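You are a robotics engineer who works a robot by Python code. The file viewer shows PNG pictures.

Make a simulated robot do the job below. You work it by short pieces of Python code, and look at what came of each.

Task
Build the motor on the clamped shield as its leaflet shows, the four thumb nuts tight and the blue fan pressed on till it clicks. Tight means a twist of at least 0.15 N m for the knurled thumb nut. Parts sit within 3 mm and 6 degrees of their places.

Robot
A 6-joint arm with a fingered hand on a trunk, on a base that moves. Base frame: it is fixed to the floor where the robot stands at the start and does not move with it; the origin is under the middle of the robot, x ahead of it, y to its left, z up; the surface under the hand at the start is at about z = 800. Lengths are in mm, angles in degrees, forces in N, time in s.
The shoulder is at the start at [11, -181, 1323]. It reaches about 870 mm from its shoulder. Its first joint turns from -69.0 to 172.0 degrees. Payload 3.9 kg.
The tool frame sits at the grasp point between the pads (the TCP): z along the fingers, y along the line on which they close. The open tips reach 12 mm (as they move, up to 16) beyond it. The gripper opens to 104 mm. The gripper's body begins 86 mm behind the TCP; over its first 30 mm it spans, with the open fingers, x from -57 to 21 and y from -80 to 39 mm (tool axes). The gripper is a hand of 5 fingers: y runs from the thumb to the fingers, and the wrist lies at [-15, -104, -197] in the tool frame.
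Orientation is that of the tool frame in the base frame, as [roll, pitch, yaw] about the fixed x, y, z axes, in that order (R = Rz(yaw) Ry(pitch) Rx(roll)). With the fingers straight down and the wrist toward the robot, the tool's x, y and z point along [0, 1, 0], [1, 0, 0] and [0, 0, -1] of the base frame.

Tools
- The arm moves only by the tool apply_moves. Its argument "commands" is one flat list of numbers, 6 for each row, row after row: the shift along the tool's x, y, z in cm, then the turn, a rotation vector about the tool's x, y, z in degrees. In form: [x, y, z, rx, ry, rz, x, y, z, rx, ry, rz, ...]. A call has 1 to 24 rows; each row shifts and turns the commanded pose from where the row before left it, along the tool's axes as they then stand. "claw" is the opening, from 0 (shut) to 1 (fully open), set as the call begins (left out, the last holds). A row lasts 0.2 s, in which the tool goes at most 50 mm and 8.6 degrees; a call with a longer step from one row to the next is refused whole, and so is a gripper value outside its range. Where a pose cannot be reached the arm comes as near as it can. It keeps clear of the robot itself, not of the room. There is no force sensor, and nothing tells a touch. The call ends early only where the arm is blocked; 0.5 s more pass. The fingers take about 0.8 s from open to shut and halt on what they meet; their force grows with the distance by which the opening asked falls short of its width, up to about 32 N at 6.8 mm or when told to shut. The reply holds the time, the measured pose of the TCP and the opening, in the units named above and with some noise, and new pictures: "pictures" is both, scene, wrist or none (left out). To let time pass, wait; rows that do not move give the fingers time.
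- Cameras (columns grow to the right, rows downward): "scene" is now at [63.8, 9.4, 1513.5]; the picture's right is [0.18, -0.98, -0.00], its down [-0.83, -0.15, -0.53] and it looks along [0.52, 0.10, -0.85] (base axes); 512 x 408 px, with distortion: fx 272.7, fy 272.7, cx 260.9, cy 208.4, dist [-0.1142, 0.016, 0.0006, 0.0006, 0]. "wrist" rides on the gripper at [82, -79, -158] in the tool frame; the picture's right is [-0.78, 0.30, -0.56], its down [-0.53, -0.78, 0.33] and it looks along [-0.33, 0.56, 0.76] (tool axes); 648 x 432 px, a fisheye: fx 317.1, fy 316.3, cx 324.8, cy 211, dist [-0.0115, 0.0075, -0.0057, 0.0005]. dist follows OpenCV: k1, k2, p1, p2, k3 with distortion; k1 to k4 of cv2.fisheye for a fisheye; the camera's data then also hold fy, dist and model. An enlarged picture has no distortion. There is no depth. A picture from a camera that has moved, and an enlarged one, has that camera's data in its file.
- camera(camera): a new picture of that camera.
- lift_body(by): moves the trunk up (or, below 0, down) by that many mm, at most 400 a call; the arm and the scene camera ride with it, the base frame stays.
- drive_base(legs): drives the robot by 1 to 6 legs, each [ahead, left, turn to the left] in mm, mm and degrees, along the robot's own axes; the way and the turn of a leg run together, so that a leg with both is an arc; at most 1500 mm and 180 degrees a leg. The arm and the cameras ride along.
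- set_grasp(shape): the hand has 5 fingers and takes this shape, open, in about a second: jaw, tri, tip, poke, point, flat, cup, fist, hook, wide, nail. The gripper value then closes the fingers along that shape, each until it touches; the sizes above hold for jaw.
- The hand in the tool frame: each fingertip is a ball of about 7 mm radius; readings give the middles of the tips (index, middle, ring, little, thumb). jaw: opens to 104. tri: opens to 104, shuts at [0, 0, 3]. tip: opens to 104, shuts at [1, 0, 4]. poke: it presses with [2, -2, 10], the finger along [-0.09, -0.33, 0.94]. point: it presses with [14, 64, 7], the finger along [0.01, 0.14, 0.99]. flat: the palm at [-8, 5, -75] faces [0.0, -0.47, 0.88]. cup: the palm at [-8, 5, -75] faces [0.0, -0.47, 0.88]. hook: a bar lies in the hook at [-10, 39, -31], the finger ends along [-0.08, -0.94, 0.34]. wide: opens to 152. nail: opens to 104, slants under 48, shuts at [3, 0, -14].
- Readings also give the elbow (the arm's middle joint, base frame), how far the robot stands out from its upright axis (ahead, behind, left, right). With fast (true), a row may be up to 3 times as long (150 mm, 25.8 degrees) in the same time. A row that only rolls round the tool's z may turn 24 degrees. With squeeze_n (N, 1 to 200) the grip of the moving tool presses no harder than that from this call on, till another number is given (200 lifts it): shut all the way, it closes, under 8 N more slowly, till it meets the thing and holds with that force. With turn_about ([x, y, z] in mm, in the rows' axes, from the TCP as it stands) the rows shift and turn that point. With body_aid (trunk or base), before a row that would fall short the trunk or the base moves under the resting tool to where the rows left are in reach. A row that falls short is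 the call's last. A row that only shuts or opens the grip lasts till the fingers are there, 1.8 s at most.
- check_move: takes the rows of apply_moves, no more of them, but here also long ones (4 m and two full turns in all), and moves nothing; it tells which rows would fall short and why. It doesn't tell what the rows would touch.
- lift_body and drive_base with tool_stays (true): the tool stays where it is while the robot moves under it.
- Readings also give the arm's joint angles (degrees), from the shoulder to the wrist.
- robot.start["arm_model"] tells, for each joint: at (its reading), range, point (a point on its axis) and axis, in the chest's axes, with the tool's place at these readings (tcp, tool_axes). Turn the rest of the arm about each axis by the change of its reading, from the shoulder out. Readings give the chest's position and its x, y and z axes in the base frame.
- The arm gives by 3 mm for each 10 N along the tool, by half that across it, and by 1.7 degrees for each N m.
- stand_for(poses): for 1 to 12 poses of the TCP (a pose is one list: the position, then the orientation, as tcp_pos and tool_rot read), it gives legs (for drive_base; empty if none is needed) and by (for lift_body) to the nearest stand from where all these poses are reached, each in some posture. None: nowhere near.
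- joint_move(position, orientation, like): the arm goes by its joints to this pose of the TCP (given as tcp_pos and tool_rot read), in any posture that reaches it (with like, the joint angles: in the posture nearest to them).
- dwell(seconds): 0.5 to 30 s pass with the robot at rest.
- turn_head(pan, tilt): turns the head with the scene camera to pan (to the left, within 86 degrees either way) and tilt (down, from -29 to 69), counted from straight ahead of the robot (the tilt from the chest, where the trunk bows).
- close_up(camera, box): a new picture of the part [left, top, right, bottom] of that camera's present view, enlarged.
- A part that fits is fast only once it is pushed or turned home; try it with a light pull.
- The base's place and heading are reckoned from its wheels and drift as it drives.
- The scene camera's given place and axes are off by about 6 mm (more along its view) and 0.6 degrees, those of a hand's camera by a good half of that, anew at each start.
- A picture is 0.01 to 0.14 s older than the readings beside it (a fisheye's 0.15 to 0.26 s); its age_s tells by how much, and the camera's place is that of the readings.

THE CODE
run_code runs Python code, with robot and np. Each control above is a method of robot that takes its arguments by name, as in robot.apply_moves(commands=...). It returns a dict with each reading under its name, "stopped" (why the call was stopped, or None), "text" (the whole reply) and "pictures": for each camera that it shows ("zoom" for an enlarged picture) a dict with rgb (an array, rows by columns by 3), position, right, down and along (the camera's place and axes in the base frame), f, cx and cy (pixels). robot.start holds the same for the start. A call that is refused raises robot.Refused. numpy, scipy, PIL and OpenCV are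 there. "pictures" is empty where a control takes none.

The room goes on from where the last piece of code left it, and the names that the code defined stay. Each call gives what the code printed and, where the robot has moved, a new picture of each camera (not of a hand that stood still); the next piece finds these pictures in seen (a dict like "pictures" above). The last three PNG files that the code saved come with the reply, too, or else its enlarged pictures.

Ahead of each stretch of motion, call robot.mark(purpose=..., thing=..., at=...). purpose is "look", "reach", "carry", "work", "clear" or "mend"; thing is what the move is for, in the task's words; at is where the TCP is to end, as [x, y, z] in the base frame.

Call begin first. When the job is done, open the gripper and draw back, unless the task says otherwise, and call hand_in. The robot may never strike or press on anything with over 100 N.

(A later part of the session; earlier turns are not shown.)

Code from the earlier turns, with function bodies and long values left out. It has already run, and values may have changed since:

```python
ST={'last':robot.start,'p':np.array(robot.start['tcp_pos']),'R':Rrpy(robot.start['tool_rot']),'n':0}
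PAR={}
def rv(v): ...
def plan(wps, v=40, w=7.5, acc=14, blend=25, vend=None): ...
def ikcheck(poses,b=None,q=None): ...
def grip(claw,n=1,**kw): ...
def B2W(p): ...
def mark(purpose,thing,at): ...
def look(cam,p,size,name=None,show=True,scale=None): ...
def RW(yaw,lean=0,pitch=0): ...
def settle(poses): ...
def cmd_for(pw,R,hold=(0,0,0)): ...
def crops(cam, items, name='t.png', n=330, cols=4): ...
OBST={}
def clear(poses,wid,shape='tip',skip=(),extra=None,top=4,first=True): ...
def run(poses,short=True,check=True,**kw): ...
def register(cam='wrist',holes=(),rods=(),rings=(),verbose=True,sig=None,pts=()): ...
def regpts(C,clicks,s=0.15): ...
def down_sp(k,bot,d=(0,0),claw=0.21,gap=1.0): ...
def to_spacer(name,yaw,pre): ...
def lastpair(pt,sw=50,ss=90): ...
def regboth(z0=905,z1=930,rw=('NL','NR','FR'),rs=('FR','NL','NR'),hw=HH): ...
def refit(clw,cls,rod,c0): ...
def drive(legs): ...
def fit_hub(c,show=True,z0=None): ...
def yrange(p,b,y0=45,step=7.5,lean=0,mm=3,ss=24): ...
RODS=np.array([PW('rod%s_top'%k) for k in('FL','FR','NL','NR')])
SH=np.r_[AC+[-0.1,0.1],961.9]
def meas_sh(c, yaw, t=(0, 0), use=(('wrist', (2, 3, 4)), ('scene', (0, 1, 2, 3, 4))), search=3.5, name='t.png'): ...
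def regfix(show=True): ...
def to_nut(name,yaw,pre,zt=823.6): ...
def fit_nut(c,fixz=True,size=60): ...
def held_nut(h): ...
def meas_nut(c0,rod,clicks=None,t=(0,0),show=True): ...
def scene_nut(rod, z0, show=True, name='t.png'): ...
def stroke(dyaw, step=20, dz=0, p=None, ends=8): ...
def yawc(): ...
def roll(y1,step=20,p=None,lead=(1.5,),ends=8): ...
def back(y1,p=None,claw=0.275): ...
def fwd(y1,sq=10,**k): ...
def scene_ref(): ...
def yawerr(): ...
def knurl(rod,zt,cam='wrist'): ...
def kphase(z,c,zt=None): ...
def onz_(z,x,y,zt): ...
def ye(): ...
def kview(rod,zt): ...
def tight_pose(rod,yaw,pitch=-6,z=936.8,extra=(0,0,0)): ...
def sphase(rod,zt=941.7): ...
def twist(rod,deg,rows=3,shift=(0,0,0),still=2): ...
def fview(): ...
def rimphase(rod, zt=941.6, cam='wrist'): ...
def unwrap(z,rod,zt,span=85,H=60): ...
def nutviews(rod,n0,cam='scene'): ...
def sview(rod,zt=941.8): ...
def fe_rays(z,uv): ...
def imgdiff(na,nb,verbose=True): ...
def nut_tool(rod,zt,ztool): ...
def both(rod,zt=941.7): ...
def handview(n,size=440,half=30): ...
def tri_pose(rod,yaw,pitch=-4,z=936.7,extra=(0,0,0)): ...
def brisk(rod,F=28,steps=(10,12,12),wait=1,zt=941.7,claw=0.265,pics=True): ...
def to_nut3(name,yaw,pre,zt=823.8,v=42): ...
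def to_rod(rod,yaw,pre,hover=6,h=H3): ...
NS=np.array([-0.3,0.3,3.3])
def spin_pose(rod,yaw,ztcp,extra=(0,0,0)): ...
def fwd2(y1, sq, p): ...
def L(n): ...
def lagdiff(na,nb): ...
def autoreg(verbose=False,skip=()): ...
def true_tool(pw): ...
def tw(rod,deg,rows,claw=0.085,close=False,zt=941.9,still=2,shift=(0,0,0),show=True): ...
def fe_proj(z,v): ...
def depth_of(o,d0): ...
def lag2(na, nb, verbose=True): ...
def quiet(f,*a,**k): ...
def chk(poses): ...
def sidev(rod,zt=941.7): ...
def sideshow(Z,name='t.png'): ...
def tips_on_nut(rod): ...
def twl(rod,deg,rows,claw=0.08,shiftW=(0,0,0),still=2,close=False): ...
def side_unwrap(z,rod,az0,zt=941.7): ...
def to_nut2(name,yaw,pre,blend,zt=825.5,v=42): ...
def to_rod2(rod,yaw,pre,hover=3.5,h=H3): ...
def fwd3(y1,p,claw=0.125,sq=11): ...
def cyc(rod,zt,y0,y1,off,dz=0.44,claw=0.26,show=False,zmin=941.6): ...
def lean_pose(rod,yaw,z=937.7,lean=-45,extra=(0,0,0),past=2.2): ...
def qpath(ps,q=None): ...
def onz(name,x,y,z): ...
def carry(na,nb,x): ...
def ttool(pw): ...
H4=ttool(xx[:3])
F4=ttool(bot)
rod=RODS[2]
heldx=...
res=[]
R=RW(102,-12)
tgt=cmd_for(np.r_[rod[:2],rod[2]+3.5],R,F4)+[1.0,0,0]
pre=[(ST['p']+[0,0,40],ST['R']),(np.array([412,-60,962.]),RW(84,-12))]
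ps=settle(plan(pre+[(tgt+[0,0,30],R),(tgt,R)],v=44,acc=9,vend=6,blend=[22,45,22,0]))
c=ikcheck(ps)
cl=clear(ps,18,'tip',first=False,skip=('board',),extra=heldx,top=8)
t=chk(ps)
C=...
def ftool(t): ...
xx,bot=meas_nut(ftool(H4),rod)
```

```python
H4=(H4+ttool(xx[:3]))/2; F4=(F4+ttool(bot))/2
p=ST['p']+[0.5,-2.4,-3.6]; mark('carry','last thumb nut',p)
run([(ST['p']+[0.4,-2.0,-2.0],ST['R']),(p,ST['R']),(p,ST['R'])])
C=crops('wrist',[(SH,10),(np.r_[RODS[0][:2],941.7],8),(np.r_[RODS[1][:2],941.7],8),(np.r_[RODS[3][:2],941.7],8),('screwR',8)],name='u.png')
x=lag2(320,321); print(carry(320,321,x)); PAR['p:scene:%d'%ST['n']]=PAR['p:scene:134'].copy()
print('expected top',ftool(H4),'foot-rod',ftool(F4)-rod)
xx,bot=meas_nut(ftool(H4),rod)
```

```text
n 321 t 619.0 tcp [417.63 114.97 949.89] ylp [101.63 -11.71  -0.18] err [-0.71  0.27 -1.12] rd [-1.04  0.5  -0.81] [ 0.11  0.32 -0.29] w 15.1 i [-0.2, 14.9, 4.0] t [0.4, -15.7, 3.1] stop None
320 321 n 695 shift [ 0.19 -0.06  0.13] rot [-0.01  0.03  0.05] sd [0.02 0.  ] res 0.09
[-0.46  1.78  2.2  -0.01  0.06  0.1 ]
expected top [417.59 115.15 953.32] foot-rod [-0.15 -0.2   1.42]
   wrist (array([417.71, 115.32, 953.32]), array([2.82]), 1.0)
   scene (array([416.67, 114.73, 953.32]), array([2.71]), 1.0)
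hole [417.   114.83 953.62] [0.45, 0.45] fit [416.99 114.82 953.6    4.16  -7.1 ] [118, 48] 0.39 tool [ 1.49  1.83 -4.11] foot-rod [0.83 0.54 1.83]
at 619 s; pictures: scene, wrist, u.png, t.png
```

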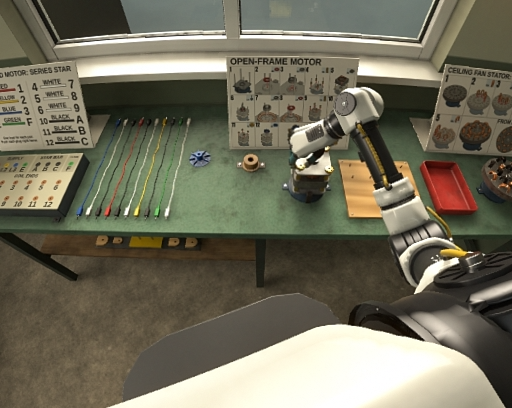

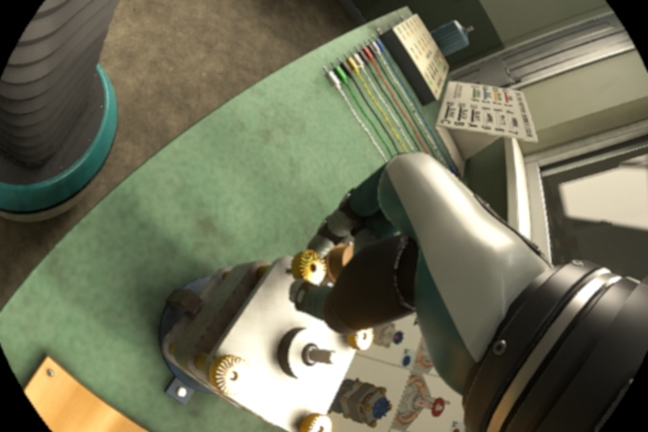

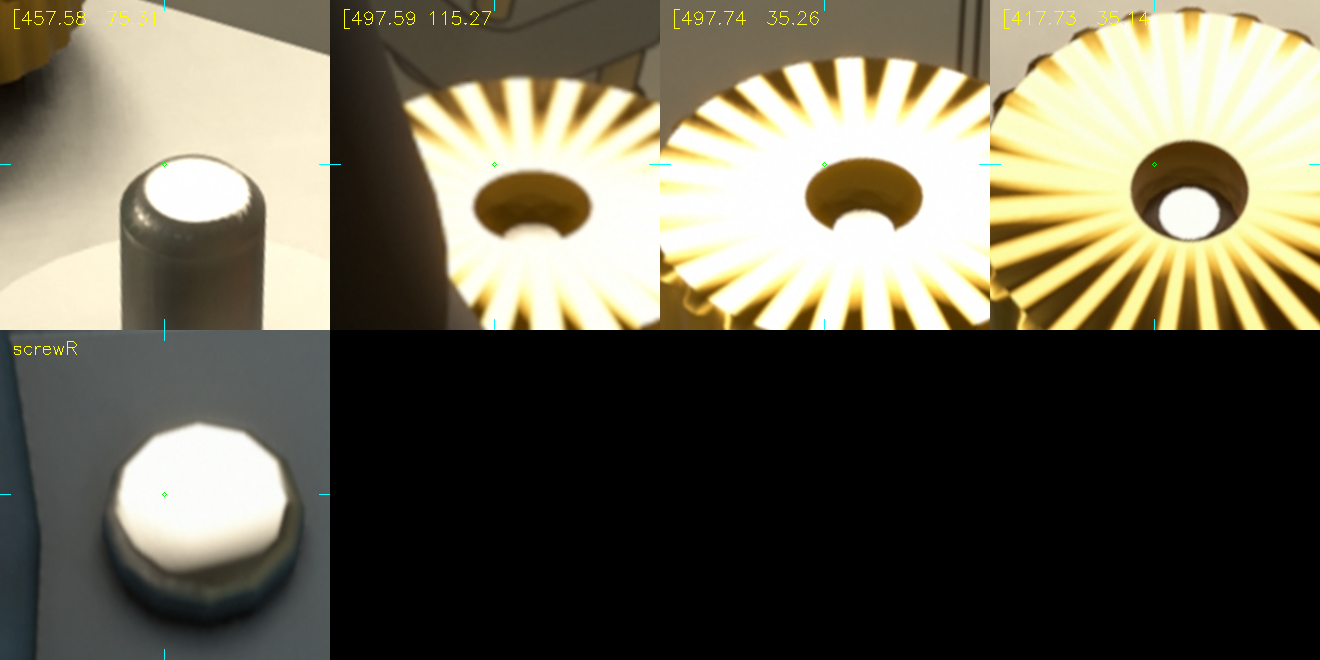

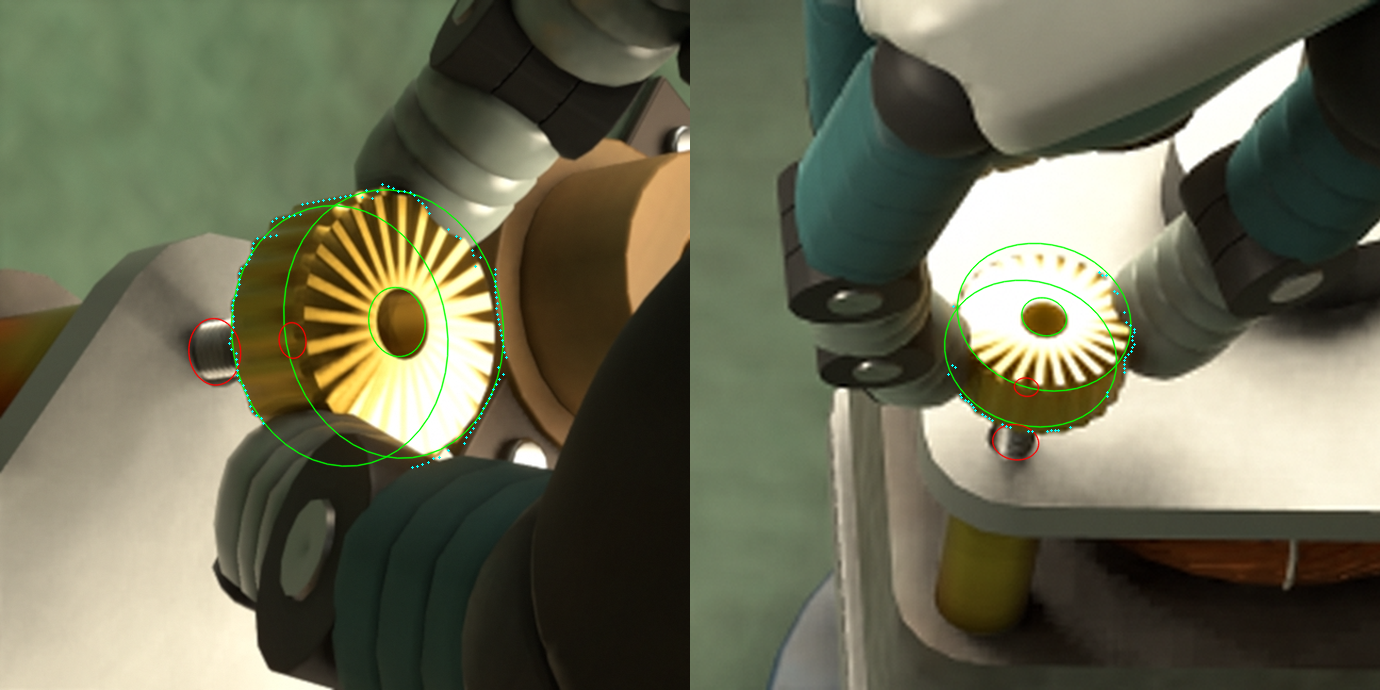

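```python
p0=ST['p'].copy(); p=p0+[0.3,0.15,-8.5]; mark('carry','last thumb nut',p)
run([(p0+(p-p0)*f,ST['R']) for f in(0.3,0.65,0.92,1,1)])
x=lag2(321,322); print(carry(321,322,x)); PAR['p:scene:%d'%ST['n']]=PAR['p:scene:134'].copy()
print('expected top',ftool(H4),'foot-rod',ftool(F4)-rod)
xx,bot=meas_nut(ftool(H4),rod); scene_nut(rod,945,show=False)
```

```text
n 322 t 620.1 tcp [418.2  116.38 944.41] ylp [101.71 -11.82  -0.11] err [-0.43  1.53  1.9 ] rd [-0.14  1.15  1.29] [ 0.06  0.2  -0.22] w 15.3 i [0.8, 16.6, 4.4] t [0.6, -14.5, 3.4] stop None
321 322 n 640 shift [ 0.15 -0.42 -0.07] rot [ 0.03 -0.03 -0.06] sd [0.02 0.  ] res 0.09
[-0.85  0.08 -0.79  0.    0.14  0.08]
expected top [417.77 114.86 944.85] foot-rod [ 0.04 -0.49 -7.05]
   wrist (array([417.76, 115.53, 944.85]), array([2.84]), 1.0)
   scene (array([417.82, 115.18, 944.85]), array([2.71]), 1.0)
hole [417.5  115.25 945.24] [0.01, 0.01] fit [417.46 115.24 945.21  -0.25  -1.35] [106, 86] 0.21 tool [ 2.33  0.87 -1.33] foot-rod [ 0.07  0.03 -6.69]
nut top z 945.00 side 0.05 r 2.70 q 1.00
at 620 s; pictures: scene, wrist, t.png
```

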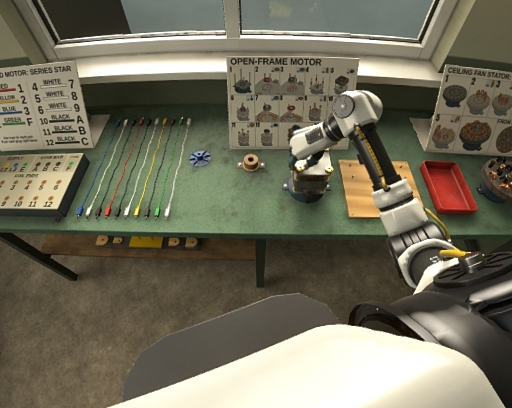

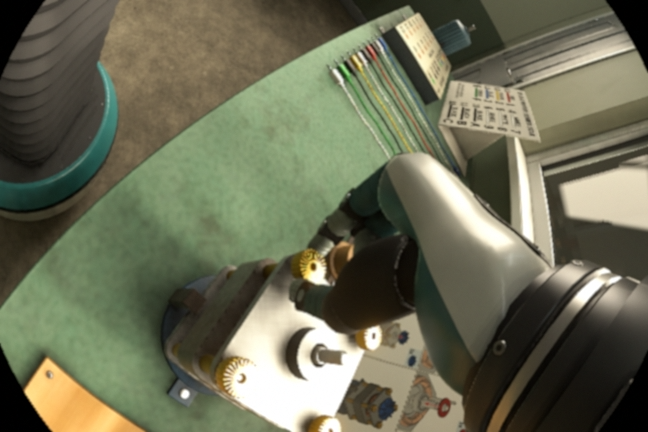

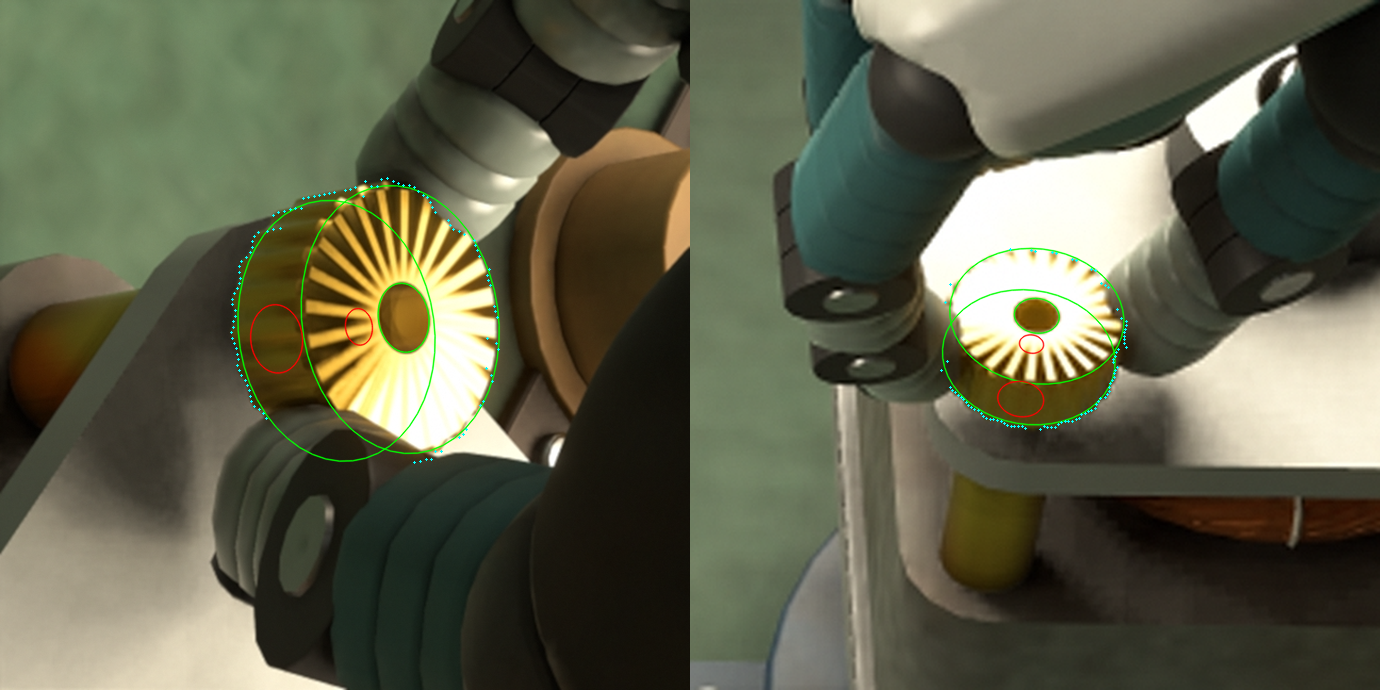

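```python
OBST['nutNL']=(rod[0],rod[1],11.3,945.0)
OFF=np.array([1.3,-1.0])
pz,Rz_=spin_pose(rod,108,943.3,extra=(OFF[0],OFF[1],-0.5))
# range test
for y1 in (-80,-88,-96):
    test=[(pz,RW(y)) for y in np.linspace(108,y1,12)]; print(y1,ikcheck(test)); clear(test,28,'tip',skip=('nutNL','rodNL'),first=False)
ps=[(ST['p'],ST['R'])]+settle(plan([(pz,Rz_)],v=20,w=7,acc=20))
print(len(ps),ikcheck(ps),ST['p'],pz)
mark('reach','last thumb nut',pz); run(ps,claw=0.27)
C=crops('wrist',[(SH,10),(np.r_[RODS[0][:2],941.7],8),(np.r_[rod[:2],945.0],8),(np.r_[RODS[3][:2],941.7],8),('screwR',8)],name='u.png'); print([c[0] for c in C])
```

```text
-80 {'margin': np.float64(4.0), 'sing': 78, 'err': np.float64(0.0), 'dq': np.float64(17.7), 'q': array([  28.,   -3.,    0.,   79.,  -42., -111.,   90.])}
clear [('topplate', (2.8, 'index', 0.91)), ('hub', (3.7, 'index', 0.73)), ('shaft', (5.6, 'index', 0.73)), ('nutNR', (28.4, 'thumb', 0.0))]
-88 {'margin': np.float64(0.3), 'sing': 78, 'err': np.float64(0.0), 'dq': np.float64(18.4), 'q': array([  31.,   -3.,    0.,   75.,  -41., -115.,   98.])}
clear [('topplate', (2.8, 'index', 0.91)), ('hub', (3.8, 'index', 0.73)), ('shaft', (5.4, 'index', 0.73)), ('nutNR', (28.4, 'thumb', 0.0))]
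-96 {'margin': np.float64(-3.3), 'sing': 78, 'err': np.float64(0.0), 'dq': np.float64(19.0), 'q': array([  33.,   -3.,    0.,   71.,  -39., -118.,  105.])}
clear [('topplate', (2.8, 'index', 0.91)), ('hub', (4.1, 'index', 0.64)), ('shaft', (6.4, 'index', 0.73)), ('nutNR', (28.4, 'thumb', 0.0))]
5 {'margin': np.float64(7.2), 'sing': 79, 'err': np.float64(0.0), 'dq': np.float64(8.4), 'q': array([  29.,   28.,    0.,   83.,   66., -108.,  -75.])} [418.64 114.85 942.51] [416.8  115.62 943.  ]
n 323 t 622.1 tcp [415.35 116.46 942.19] ylp [107.67   0.16  -0.22] err [-1.45  0.83 -0.81] rd [-2.5  -0.32  0.  ] [ 0.16  0.22 -0.29] w 27.3 i [-0.1, 21.3, 3.8] t [0.7, -23.2, 3.0] stop None
[array([457.58,  75.31, 961.9 ]), array([497.59, 115.27, 941.7 ]), array([417.68, 115.16, 945.  ]), array([417.73,  35.14, 941.7 ]), 'screwR']
at 622 s; pictures: scene, wrist, u.png
```

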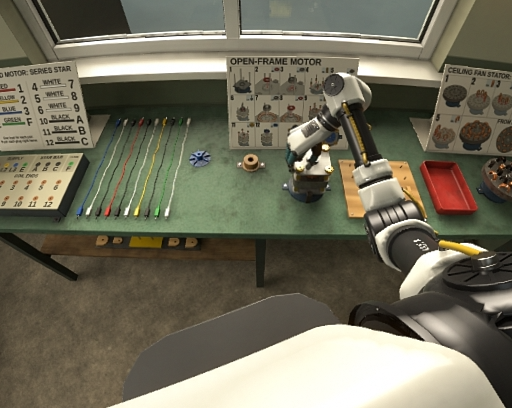

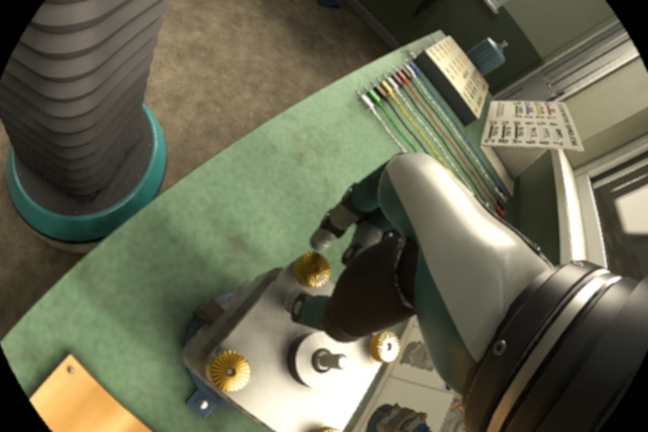

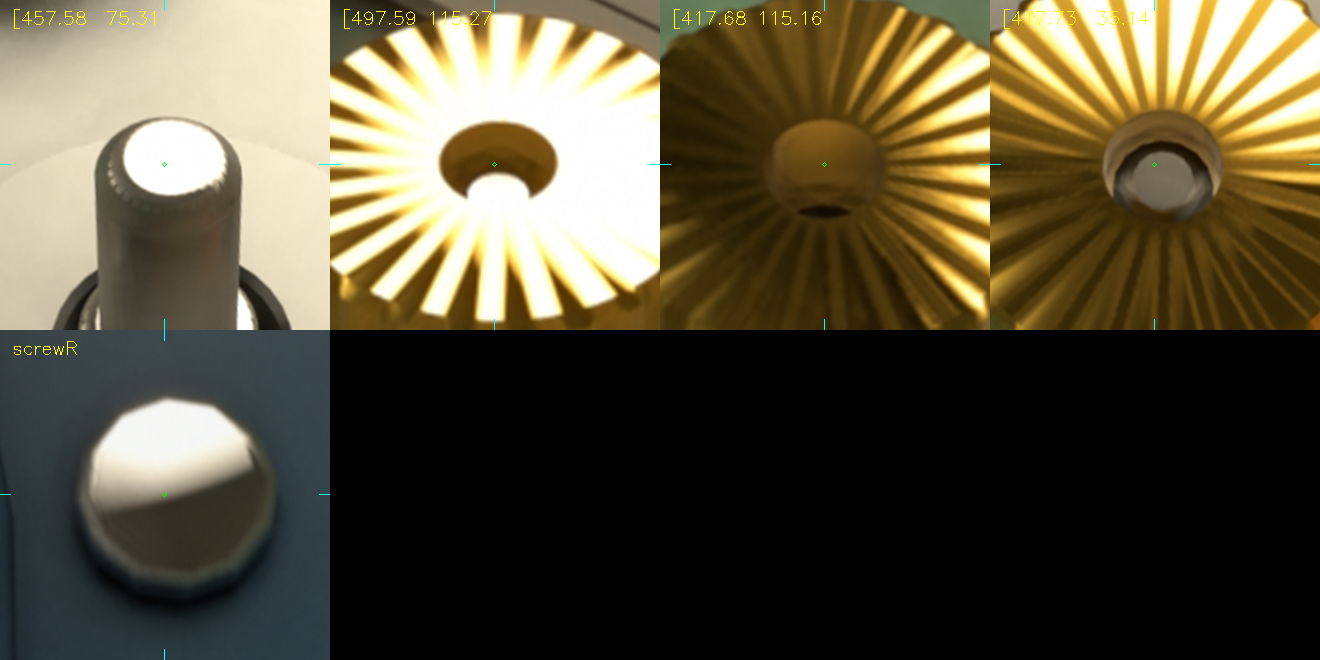

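```python
register('wrist',pts=regpts(C,[(175,157),(498,162),(825,169),(1162,165),(178,485)]),sig=[1.5,1.5,1.5,.3,.3,.3])
print('nut top in tool',ttool(np.r_[rod[:2],945.0]),'tcp-rod',ftool([0,0,0])-rod, 'cmd-rod',B2W(ST['p'])-rod, NS); tips_on_nut(rod)
for n in range(289,304): 
    l=L(n); print(n,(B2W(l['pm'])-RODS[1]).round(1),(B2W(np.array(l['tcp_pos']))-RODS[1]).round(1),(B2W(l['cmd'])-RODS[1]).round(1),l['gripper_width'])
```

```text
reg wrist [ 0.15  0.49 -0.5   0.11  0.05 -0.1 ] res [-1.98 -2.93  0.34  0.18  0.72  0.21  0.13  0.86 -0.13 -0.09]
nut top in tool [-0.08 -0.35 -3.31] tcp-rod [-0.2   0.33  2.09] cmd-rod [ 1.1 -1.   3.4] [-0.3  0.3  3.3]
   index past the axis 0.0, along y 21.7, R 21.7, z 938.0
   thumb past the axis 0.8, along y -22.8, R 22.8, z 938.6
289 [0.1 0.4 3.5] [-1.3  0.3  3.4] [ 0.6 -0.7  3.9] 25.4
290 [ 0.5 -1.3  4.4] [ 1.4 -0.9  3.8] [ 0.6 -0.7  3.6] 16.7
291 [-2.  -0.2  3.3] [-1.1 -1.7  3.3] [ 0.6 -0.7  3.2] 26.1
292 [-0.2  0.5  3.1] [ 0.9 -1.3  3. ] [ 1.2 -0.5  3.1] 17.9
293 [-0.3  0.9  1.2] [-1.7 -0.7  2. ] [ 1.2 -0.5  2.7] 29.0
294 [1.  0.5 3. ] [ 0.2 -0.8  2.8] [ 1.2 -0.5  2.8] 21.0
295 [-0.1  0.3  2.8] [ 0.5 -0.1  2.9] [ 1.2 -0.5  2.4] 25.0
296 [ 0.3 -0.   2.8] [ 0.3 -0.7  3.5] [ 1.2 -0.5  2.3] 18.1
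297 [-1.2 -1.5  2.7] [-2.  -0.4  1.8] [ 1.2 -0.5  2.2] 26.8
298 [0.7 0.4 1.8] [ 0.2 -1.5  2.3] [ 1.2 -0.5  2.2] 16.8
299 [-0.3 -0.9  1.9] [-0.3 -0.8  2.6] [ 1.2 -0.5  2.2] 28.4
300 [1.  1.3 1.4] [ 0.6 -0.1  2.2] [ 1.2 -0.5  2.2] 21.2
301 [-1.  -1.   2.5] [-0.6 -0.2  2.2] [ 1.2 -0.5  2.2] 30.1
302 [0.6 0.1 3. ] [ 1.4 -1.8  2.9] [ 1.2 -0.5  2.2] 19.3
303 [-0.1 -0.6  2.3] [-1.3  0.8  1.6] [ 1.2 -0.5  2.2] 28.0
at 622 s; pictures: none, as the robot has not moved
```

```python
def cyc2(rod,zt,y0,y1,off,dz=0.42,claw=0.26,show=False,zmin=941.6,zc=0.8):
    pz=spin_pose(rod,y0,max(zt-2.0,zmin),extra=(off[0],off[1],zc))[0]
    fwd3(y1,pz)
    if ST['last']['gripper_width']<12: grip(claw); raise Exception('grip slipped')
    w=look('wrist',np.r_[rod[:2],zt-3],55,show=False)
    pz=spin_pose(rod,y0,max(zt-dz-2.0,zmin),extra=(off[0],off[1],zc))[0]
    back(y0,p=pz,claw=claw)
    return scene_nut(rod,zt-dz,show=show),w
pz=spin_pose(rod,108,943.0,extra=(OFF[0],OFF[1],0.8))[0]
mark('work','last thumb nut',pz)
run([(pz,ST['R'])])
zt,w=cyc2(rod,945.0,108,-79,OFF,show=True); sideshow([w],'u.png')
```

```text
n 324 t 622.6 tcp [416.33 116.18 942.97] ylp [107.65   0.17  -0.28] err [-0.47  0.56 -1.03] rd [-1.1   0.18 -0.6 ] [ 0.22  0.24 -0.31] w 27.3 i [-0.1, 21.3, 3.8] t [0.7, -23.2, 3.0] stop None
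n 325 t 626.0 tcp [416.94 116.56 943.17] ylp [-79.43   0.04  -0.15] err [ 0.15  0.94 -0.83] rd [-0.3   0.68 -2.  ] [-0.14 -0.07 -0.42] w 20.3 i [0.6, 14.8, 4.4] t [0.1, -16.8, 1.3] stop None
n 326 t 628.8 tcp [414.67 117.19 945.14] ylp [107.87   0.19  -0.28] err [-2.12  1.57  1.56] rd [-1.9   0.48  1.32] [ 0.21  0.27 -0.12] w 27.4 i [0.0, 21.6, 4.3] t [0.7, -20.8, 3.4] stop None
nut top z 944.58 side 0.02 r 2.70 q 1.00
at 629 s; pictures: scene, wrist, t.png, u.png
```

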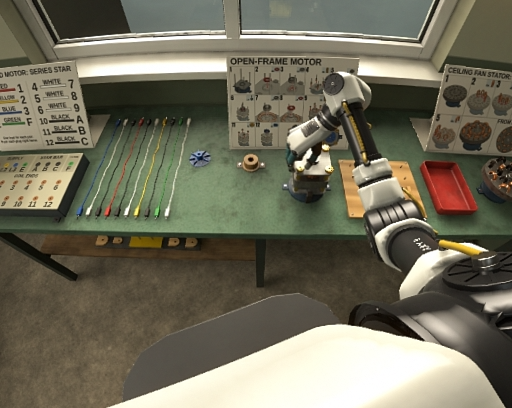

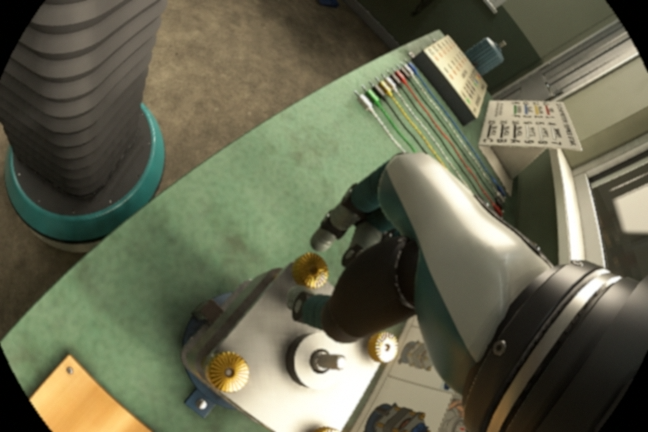

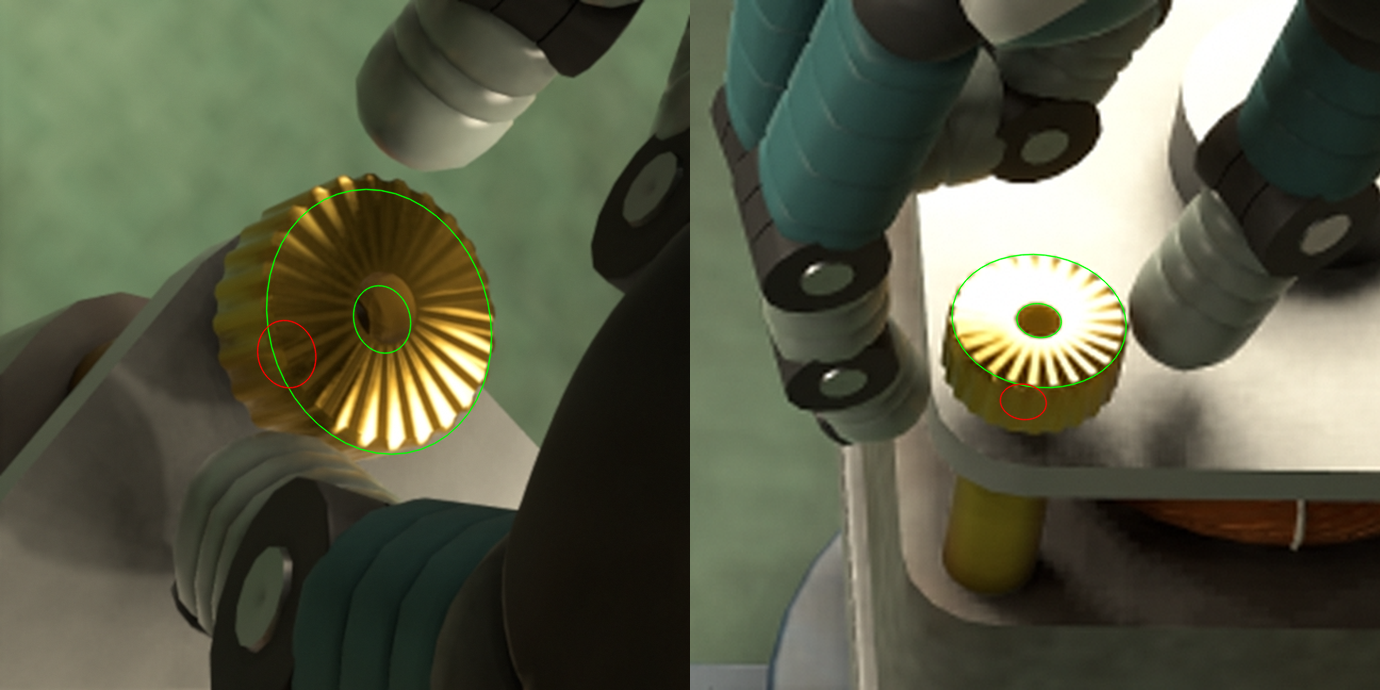

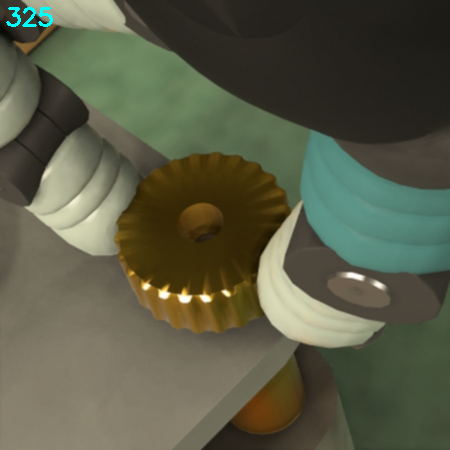

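```python
WS=[w]
for i in range(3):
    zt,w=cyc2(rod,zt,108,-79,OFF,show=(i==2)); WS.append(w)
sideshow(WS[-3:],'u.png')
```

```text
n 327 t 632.4 tcp [416.03 116.82 943.86] ylp [-79.59   0.06  -0.31] err [-0.77  1.2   0.28] rd [-0.1  -1.12  0.02] [-0.3  -0.12 -0.59] w 16.4 i [-1.1, 14.8, 3.6] t [1.0, -17.3, 2.7] stop None
n 328 t 635.3 tcp [416.88 116.39 944.72] ylp [107.95  -0.16   0.01] err [0.08 0.77 1.57] rd [-1.7   0.48  0.44] [ 0.04 -0.15 -0.04] w 26.4 i [-0.3, 21.4, 4.1] t [-0.5, -22.1, 2.6] stop None
nut top z 944.16 side 0.03 r 2.70 q 1.00
n 329 t 638.8 tcp [416.13 116.64 944.52] ylp [-79.83   0.16  -0.32] err [-0.67  1.02  1.36] rd [-0.3   0.88  1.24] [-0.28 -0.22 -0.83] w 17.0 i [0.7, 14.5, 4.4] t [0.9, -16.2, 2.9] stop None
n 330 t 641.7 tcp [415.57 115.51 941.84] ylp [107.58   0.07  -0.17] err [-1.23 -0.11 -0.89] rd [-1.   -1.12  0.06] [ 0.14  0.12 -0.41] w 26.4 i [0.3, 21.2, 3.7] t [-0.4, -21.4, 3.3] stop None
nut top z 943.74 side -0.04 r 2.70 q 1.00
n 331 t 645.6 tcp [417.31 118.27 942.84] ylp [-79.86   0.1   -0.13] err [0.51 2.65 0.1 ] rd [0.7  1.38 0.26] [-0.11 -0.12 -0.86] w 18.3 i [1.4, 15.1, 3.8] t [0.8, -16.0, 3.0] stop None
n 332 t 648.6 tcp [415.84 115.89 943.06] ylp [107.48   0.3   -0.19] err [-0.96  0.27  0.46] rd [-0.6   0.18  1.1 ] [ 0.09  0.34 -0.51] w 27.5 i [-0.1, 21.0, 4.6] t [-0.4, -20.8, 2.4] stop None
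nut top z 943.41 side 0.08 r 2.72 q 1.00
at 649 s; pictures: scene, wrist, t.png, u.png
```

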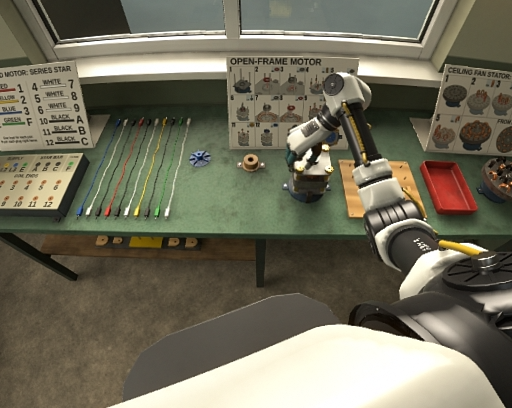

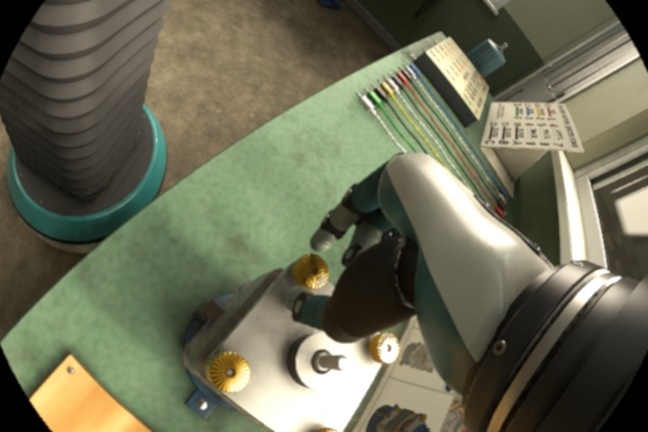

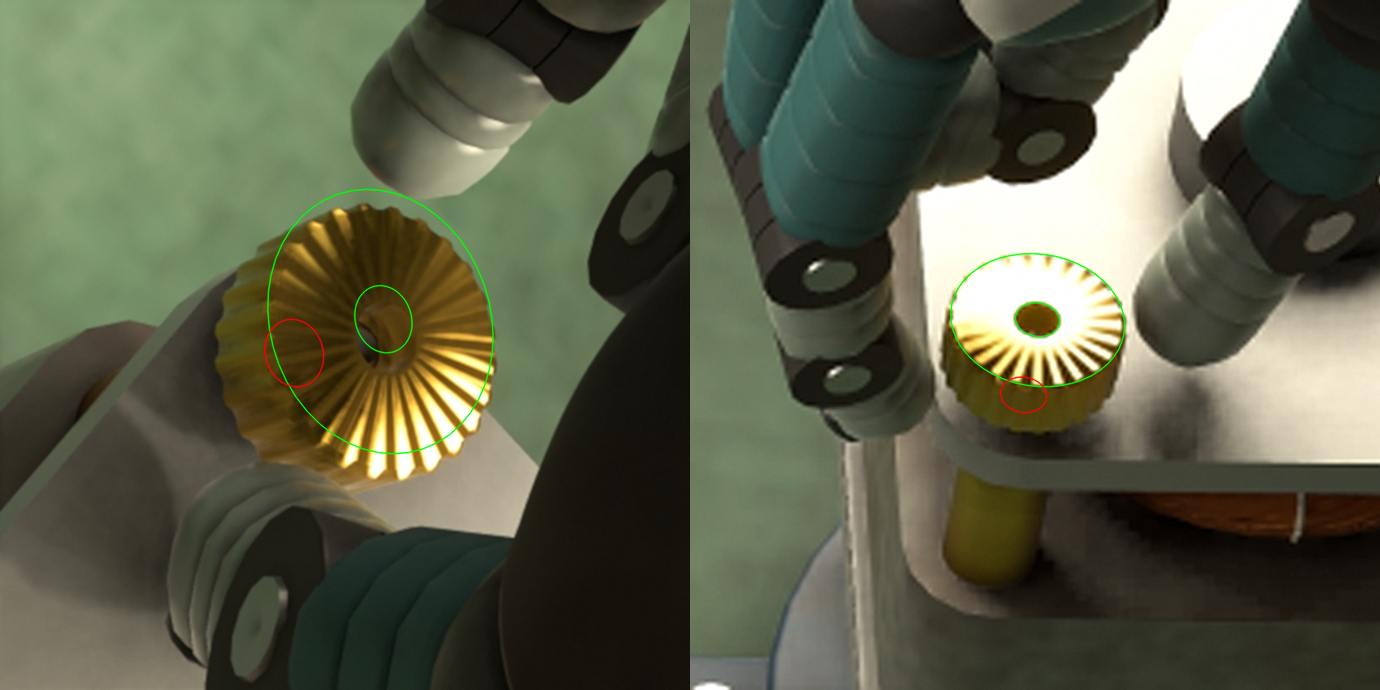

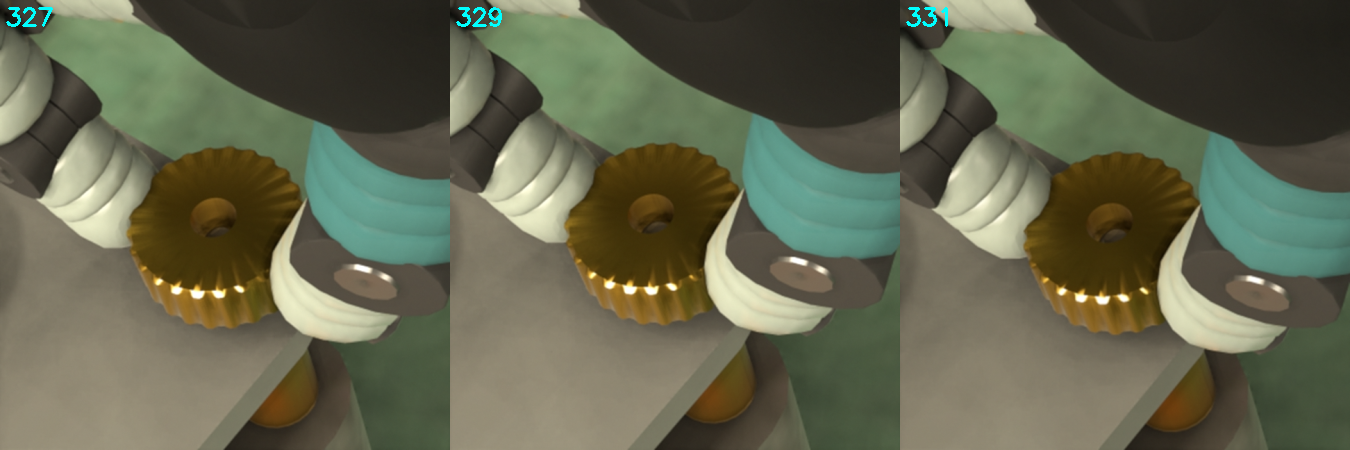

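```python
zt=943.35
for i in range(3):
    zt,w=cyc2(rod,zt,108,-79,OFF,show=(i==2),zc=0.9); WS.append(w)
sideshow(WS[-3:],'u.png')
```

```text
n 333 t 652.0 tcp [416.26 116.11 943.1 ] ylp [-79.88   0.09  -0.15] err [-0.54  0.49  0.4 ] rd [-0.5   0.28  0.4 ] [-0.13 -0.11 -0.87] w 16.5 i [1.3, 14.9, 3.4] t [1.3, -15.8, 2.9] stop None
n 334 t 654.9 tcp [414.65 116.3  942.15] ylp [107.68   0.32  -0.29] err [-2.15  0.68 -0.55] rd [-1.4   0.38 -0.1 ] [ 0.17  0.4  -0.32] w 29.3 i [0.1, 21.0, 2.9] t [0.1, -21.3, 2.6] stop None
nut top z 942.93 side -0.07 r 2.70 q 0.85
n 335 t 658.6 tcp [416.49 116.88 942.82] ylp [-80.    -0.02  -0.2 ] err [-0.31  1.26  0.12] rd [0.4  1.48 1.  ] [-0.2  -0.02 -0.99] w 16.9 i [0.3, 15.6, 4.0] t [0.8, -15.4, 3.5] stop None
n 336 t 661.4 tcp [416.62 115.8  942.86] ylp [107.6   -0.01   0.13] err [-0.18  0.18  0.16] rd [0.4  1.28 0.8 ] [-0.12 -0.05 -0.39] w 25.9 i [0.1, 20.8, 3.4] t [-0.2, -20.7, 3.2] stop None
nut top z 942.48 side -0.11 r 2.70 q 0.83
n 337 t 664.9 tcp [415.43 115.42 942.09] ylp [-79.87   0.06  -0.25] err [-1.36 -0.2  -0.61] rd [-0.8   0.68  0.1 ] [-0.24 -0.1  -0.87] w 18.3 i [0.8, 14.3, 3.6] t [0.0, -16.4, 3.7] stop None
n 338 t 667.8 tcp [415.37 117.68 943.4 ] ylp [107.29   0.15  -0.29] err [-1.42  2.06  0.7 ] rd [-1.    1.48  0.  ] [ 0.23  0.23 -0.71] w 27.2 i [0.2, 20.8, 3.5] t [1.4, -21.5, 3.5] stop None
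nut top z 942.08 side -0.01 r 2.73 q 0.81
at 668 s; pictures: scene, wrist, t.png, u.png
```

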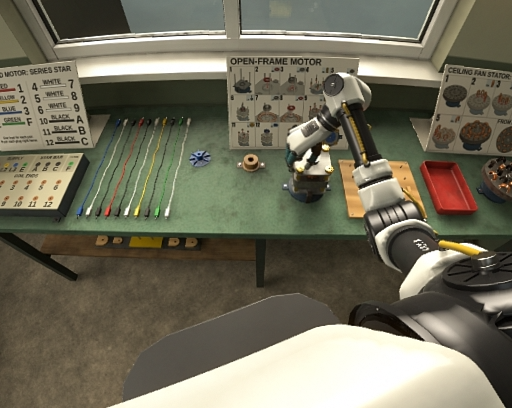

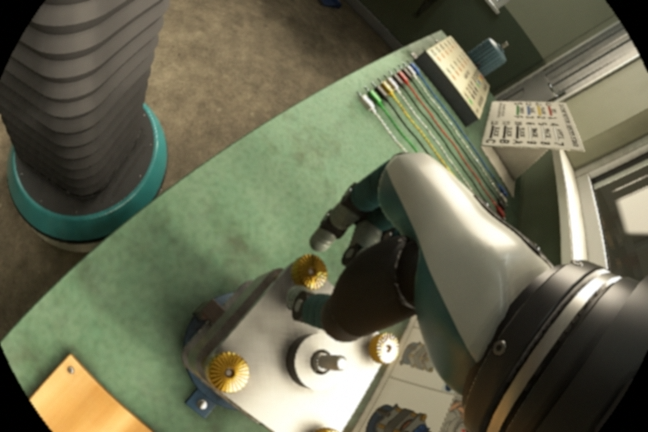

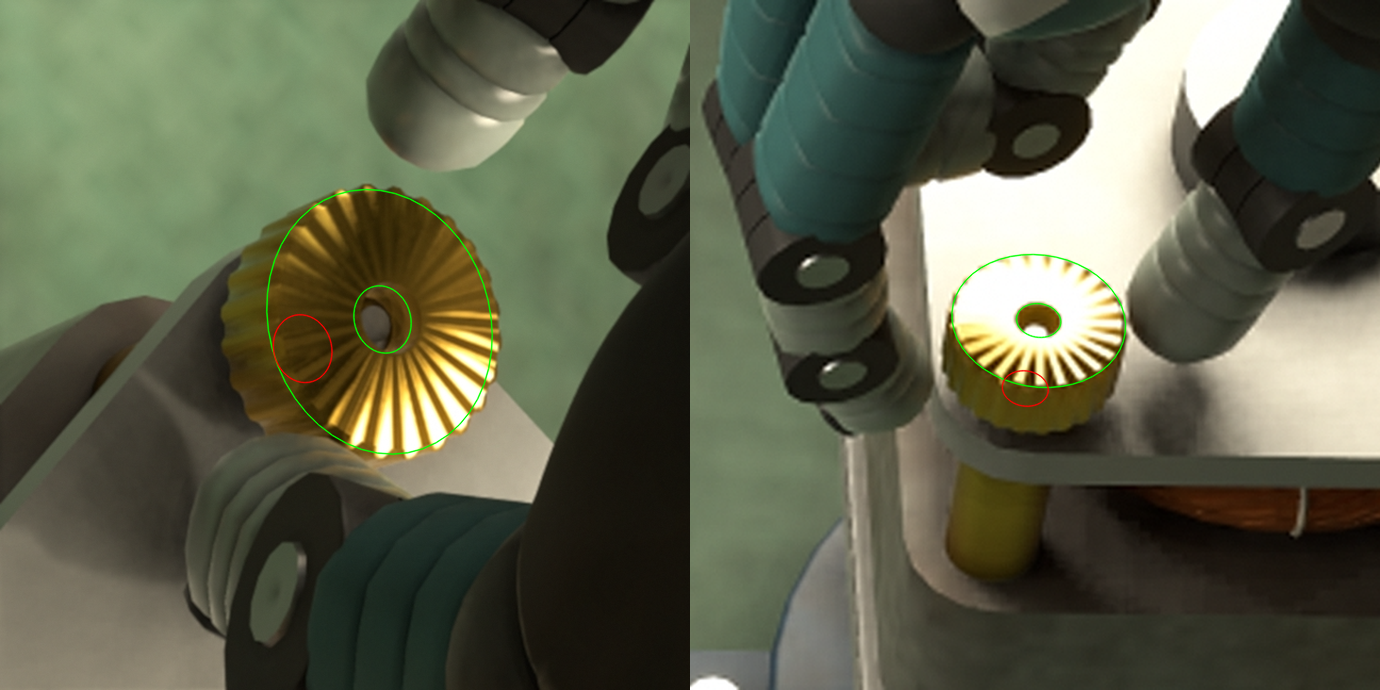

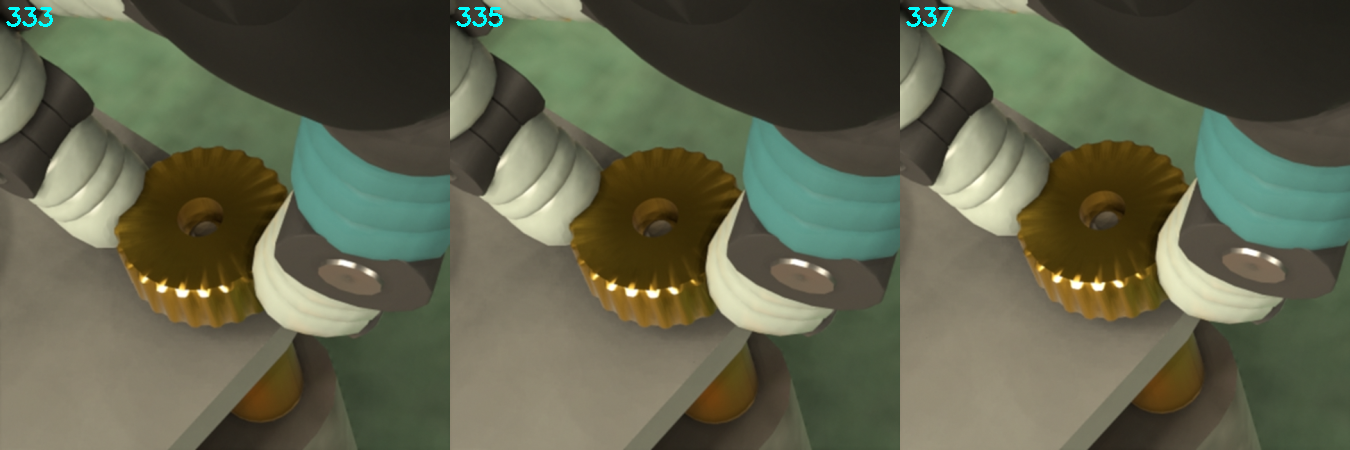

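```python
pz=spin_pose(rod,108,941.6,extra=(OFF[0],OFF[1],0.7))[0]
fwd3(-52,pz); w=look('wrist',np.r_[rod[:2],939],55,show=False); print(ST['last']['fingertips'][0],ST['last']['fingertips'][4])
sideshow([WS[-1],w],'u.png')
OBST['nutNL']=(rod[0],rod[1],11.3,941.8)
# plan the swing back and the lean
a=roll(100,p=pz); sv=(ST['p'],ST['R']); ST['p'],ST['R']=a[-1]
pl,Rl=lean_pose(rod,113,extra=(1.6,-0.8,0.3)); b=[]
for f in np.linspace(0,1,7)[1:]:
    ln=-45*f; y=100+13*f; q,Q=lean_pose(rod,y,lean=ln if ln else -0.01,extra=(1.6,-0.8,0.3+0.6*(1-f)),past=2.2*f); b.append((q,Q))
b=settle(b); ST['p'],ST['R']=sv; ps=a+b
print(len(ps),ikcheck(ps)); clear(ps,30,'tip',skip=('rodNL',),top=6); print(chk(ps)); print(np.array([p for p,R in ps]).round(1))
test=[lean_pose(rod,y) for y in (113,100,85,70,60,50)]; print(qpath(test,q=ikcheck(ps)['q']).round(0))
for t_ in test: clear([t_,t_],18,'tip',skip=('rodNL','nutNL'),first=False)
```

```text
n 339 t 671.2 tcp [414.65 117.25 944.44] ylp [-53.03   0.07  -0.24] err [-2.15  1.63  1.94] rd [-0.7   1.38  0.6 ] [-0.14 -0.2  -1.02] w 17.7 i [1.0, 15.7, 4.3] t [0.1, -15.2, 2.9] stop None
[1.0, 15.7, 4.3] [0.1, -15.2, 2.9]
18 {'margin': np.float64(5.4), 'sing': 65, 'err': np.float64(0.0), 'dq': np.float64(19.8), 'q': array([  -3.,   45.,    0.,  109.,   81.,  -55., -101.])}
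clear [('topplate', (1.6, 'thumb', 0.83)), ('nutNL', (2.1, 'thumb', 0.06)), ('hub', (2.8, 'index', 0.0)), ('shaft', (4.7, 'index', 0.0)), ('nutNR', (21.7, 'thumb', 0.94)), ('nutFL', (28.2, 'index', 0.17))]
every row is in reach
fingertips at the last pose, as now bent (base frame): [[412.0, 132.0, 938.0], [385.0, 102.0, 988.0], [391.0, 102.0, 1005.0], [396.0, 102.0, 1016.0], [423.0, 102.0, 938.0]]
[[416.8 115.6 942.5]
 [416.8 115.6 942.5]
 [416.8 115.6 942.5]
 [416.8 115.6 942.5]
 [416.8 115.6 942.5]
 [416.8 115.6 942.5]
 [416.8 115.6 942.5]
 [416.8 115.6 942.5]
 [416.8 115.6 942.5]
 [416.8 115.6 942.5]
 [417.2 116.4 942.2]
 [417.1 116.3 942.1]
 [417.  116.3 941.8]
 [416.9 116.3 941.6]
 [416.9 116.3 941.3]
 [416.8 116.3 940.9]
 [416.8 116.3 940.9]
 [416.8 116.3 940.9]]
[[  -3.   45.    0.  109.   80.  -55. -101.    0.   65.]
 [  -7.   40.    0.  115.   60.  -50.  -83.    0.   64.]
 [  -8.   28.    0.  118.   36.  -52.  -66.    0.   72.]
 [  -6.   15.    0.  118.   13.  -56.  -56.    0.   81.]
 [  -4.    7.    0.  116.   -1.  -57.  -49.    0.   86.]
 [  -1.    0.    0.  113.  -15.  -58.  -42.    0.   86.]]
clear [('topplate', (1.3, 'thumb', 0.0)), ('hub', (13.2, 'thumb', 0.0)), ('nutNR', (24.8, 'thumb', 0.0)), ('shaft', (24.9, 'thumb', 0.0))]
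clear [('topplate', (1.3, 'thumb', 0.0)), ('hub', (17.2, 'thumb', 0.0)), ('nutNR', (28.7, 'thumb', 0.0)), ('shaft', (29.9, 'thumb', 0.0))]
clear [('topplate', (1.2, 'index', 0.0)), ('hub', (20.6, 'thumb', 0.0)), ('stack', (33.4, 'thumb', 0.0)), ('shaft', (33.4, 'thumb', 0.0))]
clear [('topplate', (1.1, 'index', 0.0)), ('hub', (24.6, 'thumb', 0.0)), ('stack', (33.4, 'thumb', 0.0)), ('shaft', (37.4, 'thumb', 0.0))]
clear [('topplate', (1.1, 'index', 0.0)), ('hub', (27.5, 'thumb', 0.0)), ('stack', (33.5, 'thumb', 0.0)), ('shaft', (40.2, 'thumb', 0.0))]
clear [('topplate', (1.1, 'index', 0.0)), ('hub', (30.4, 'thumb', 0.0)), ('stack', (33.9, 'thumb', 0.0)), ('shaft', (43.1, 'thumb', 0.0))]
at 671 s; pictures: scene, wrist, u.png
```

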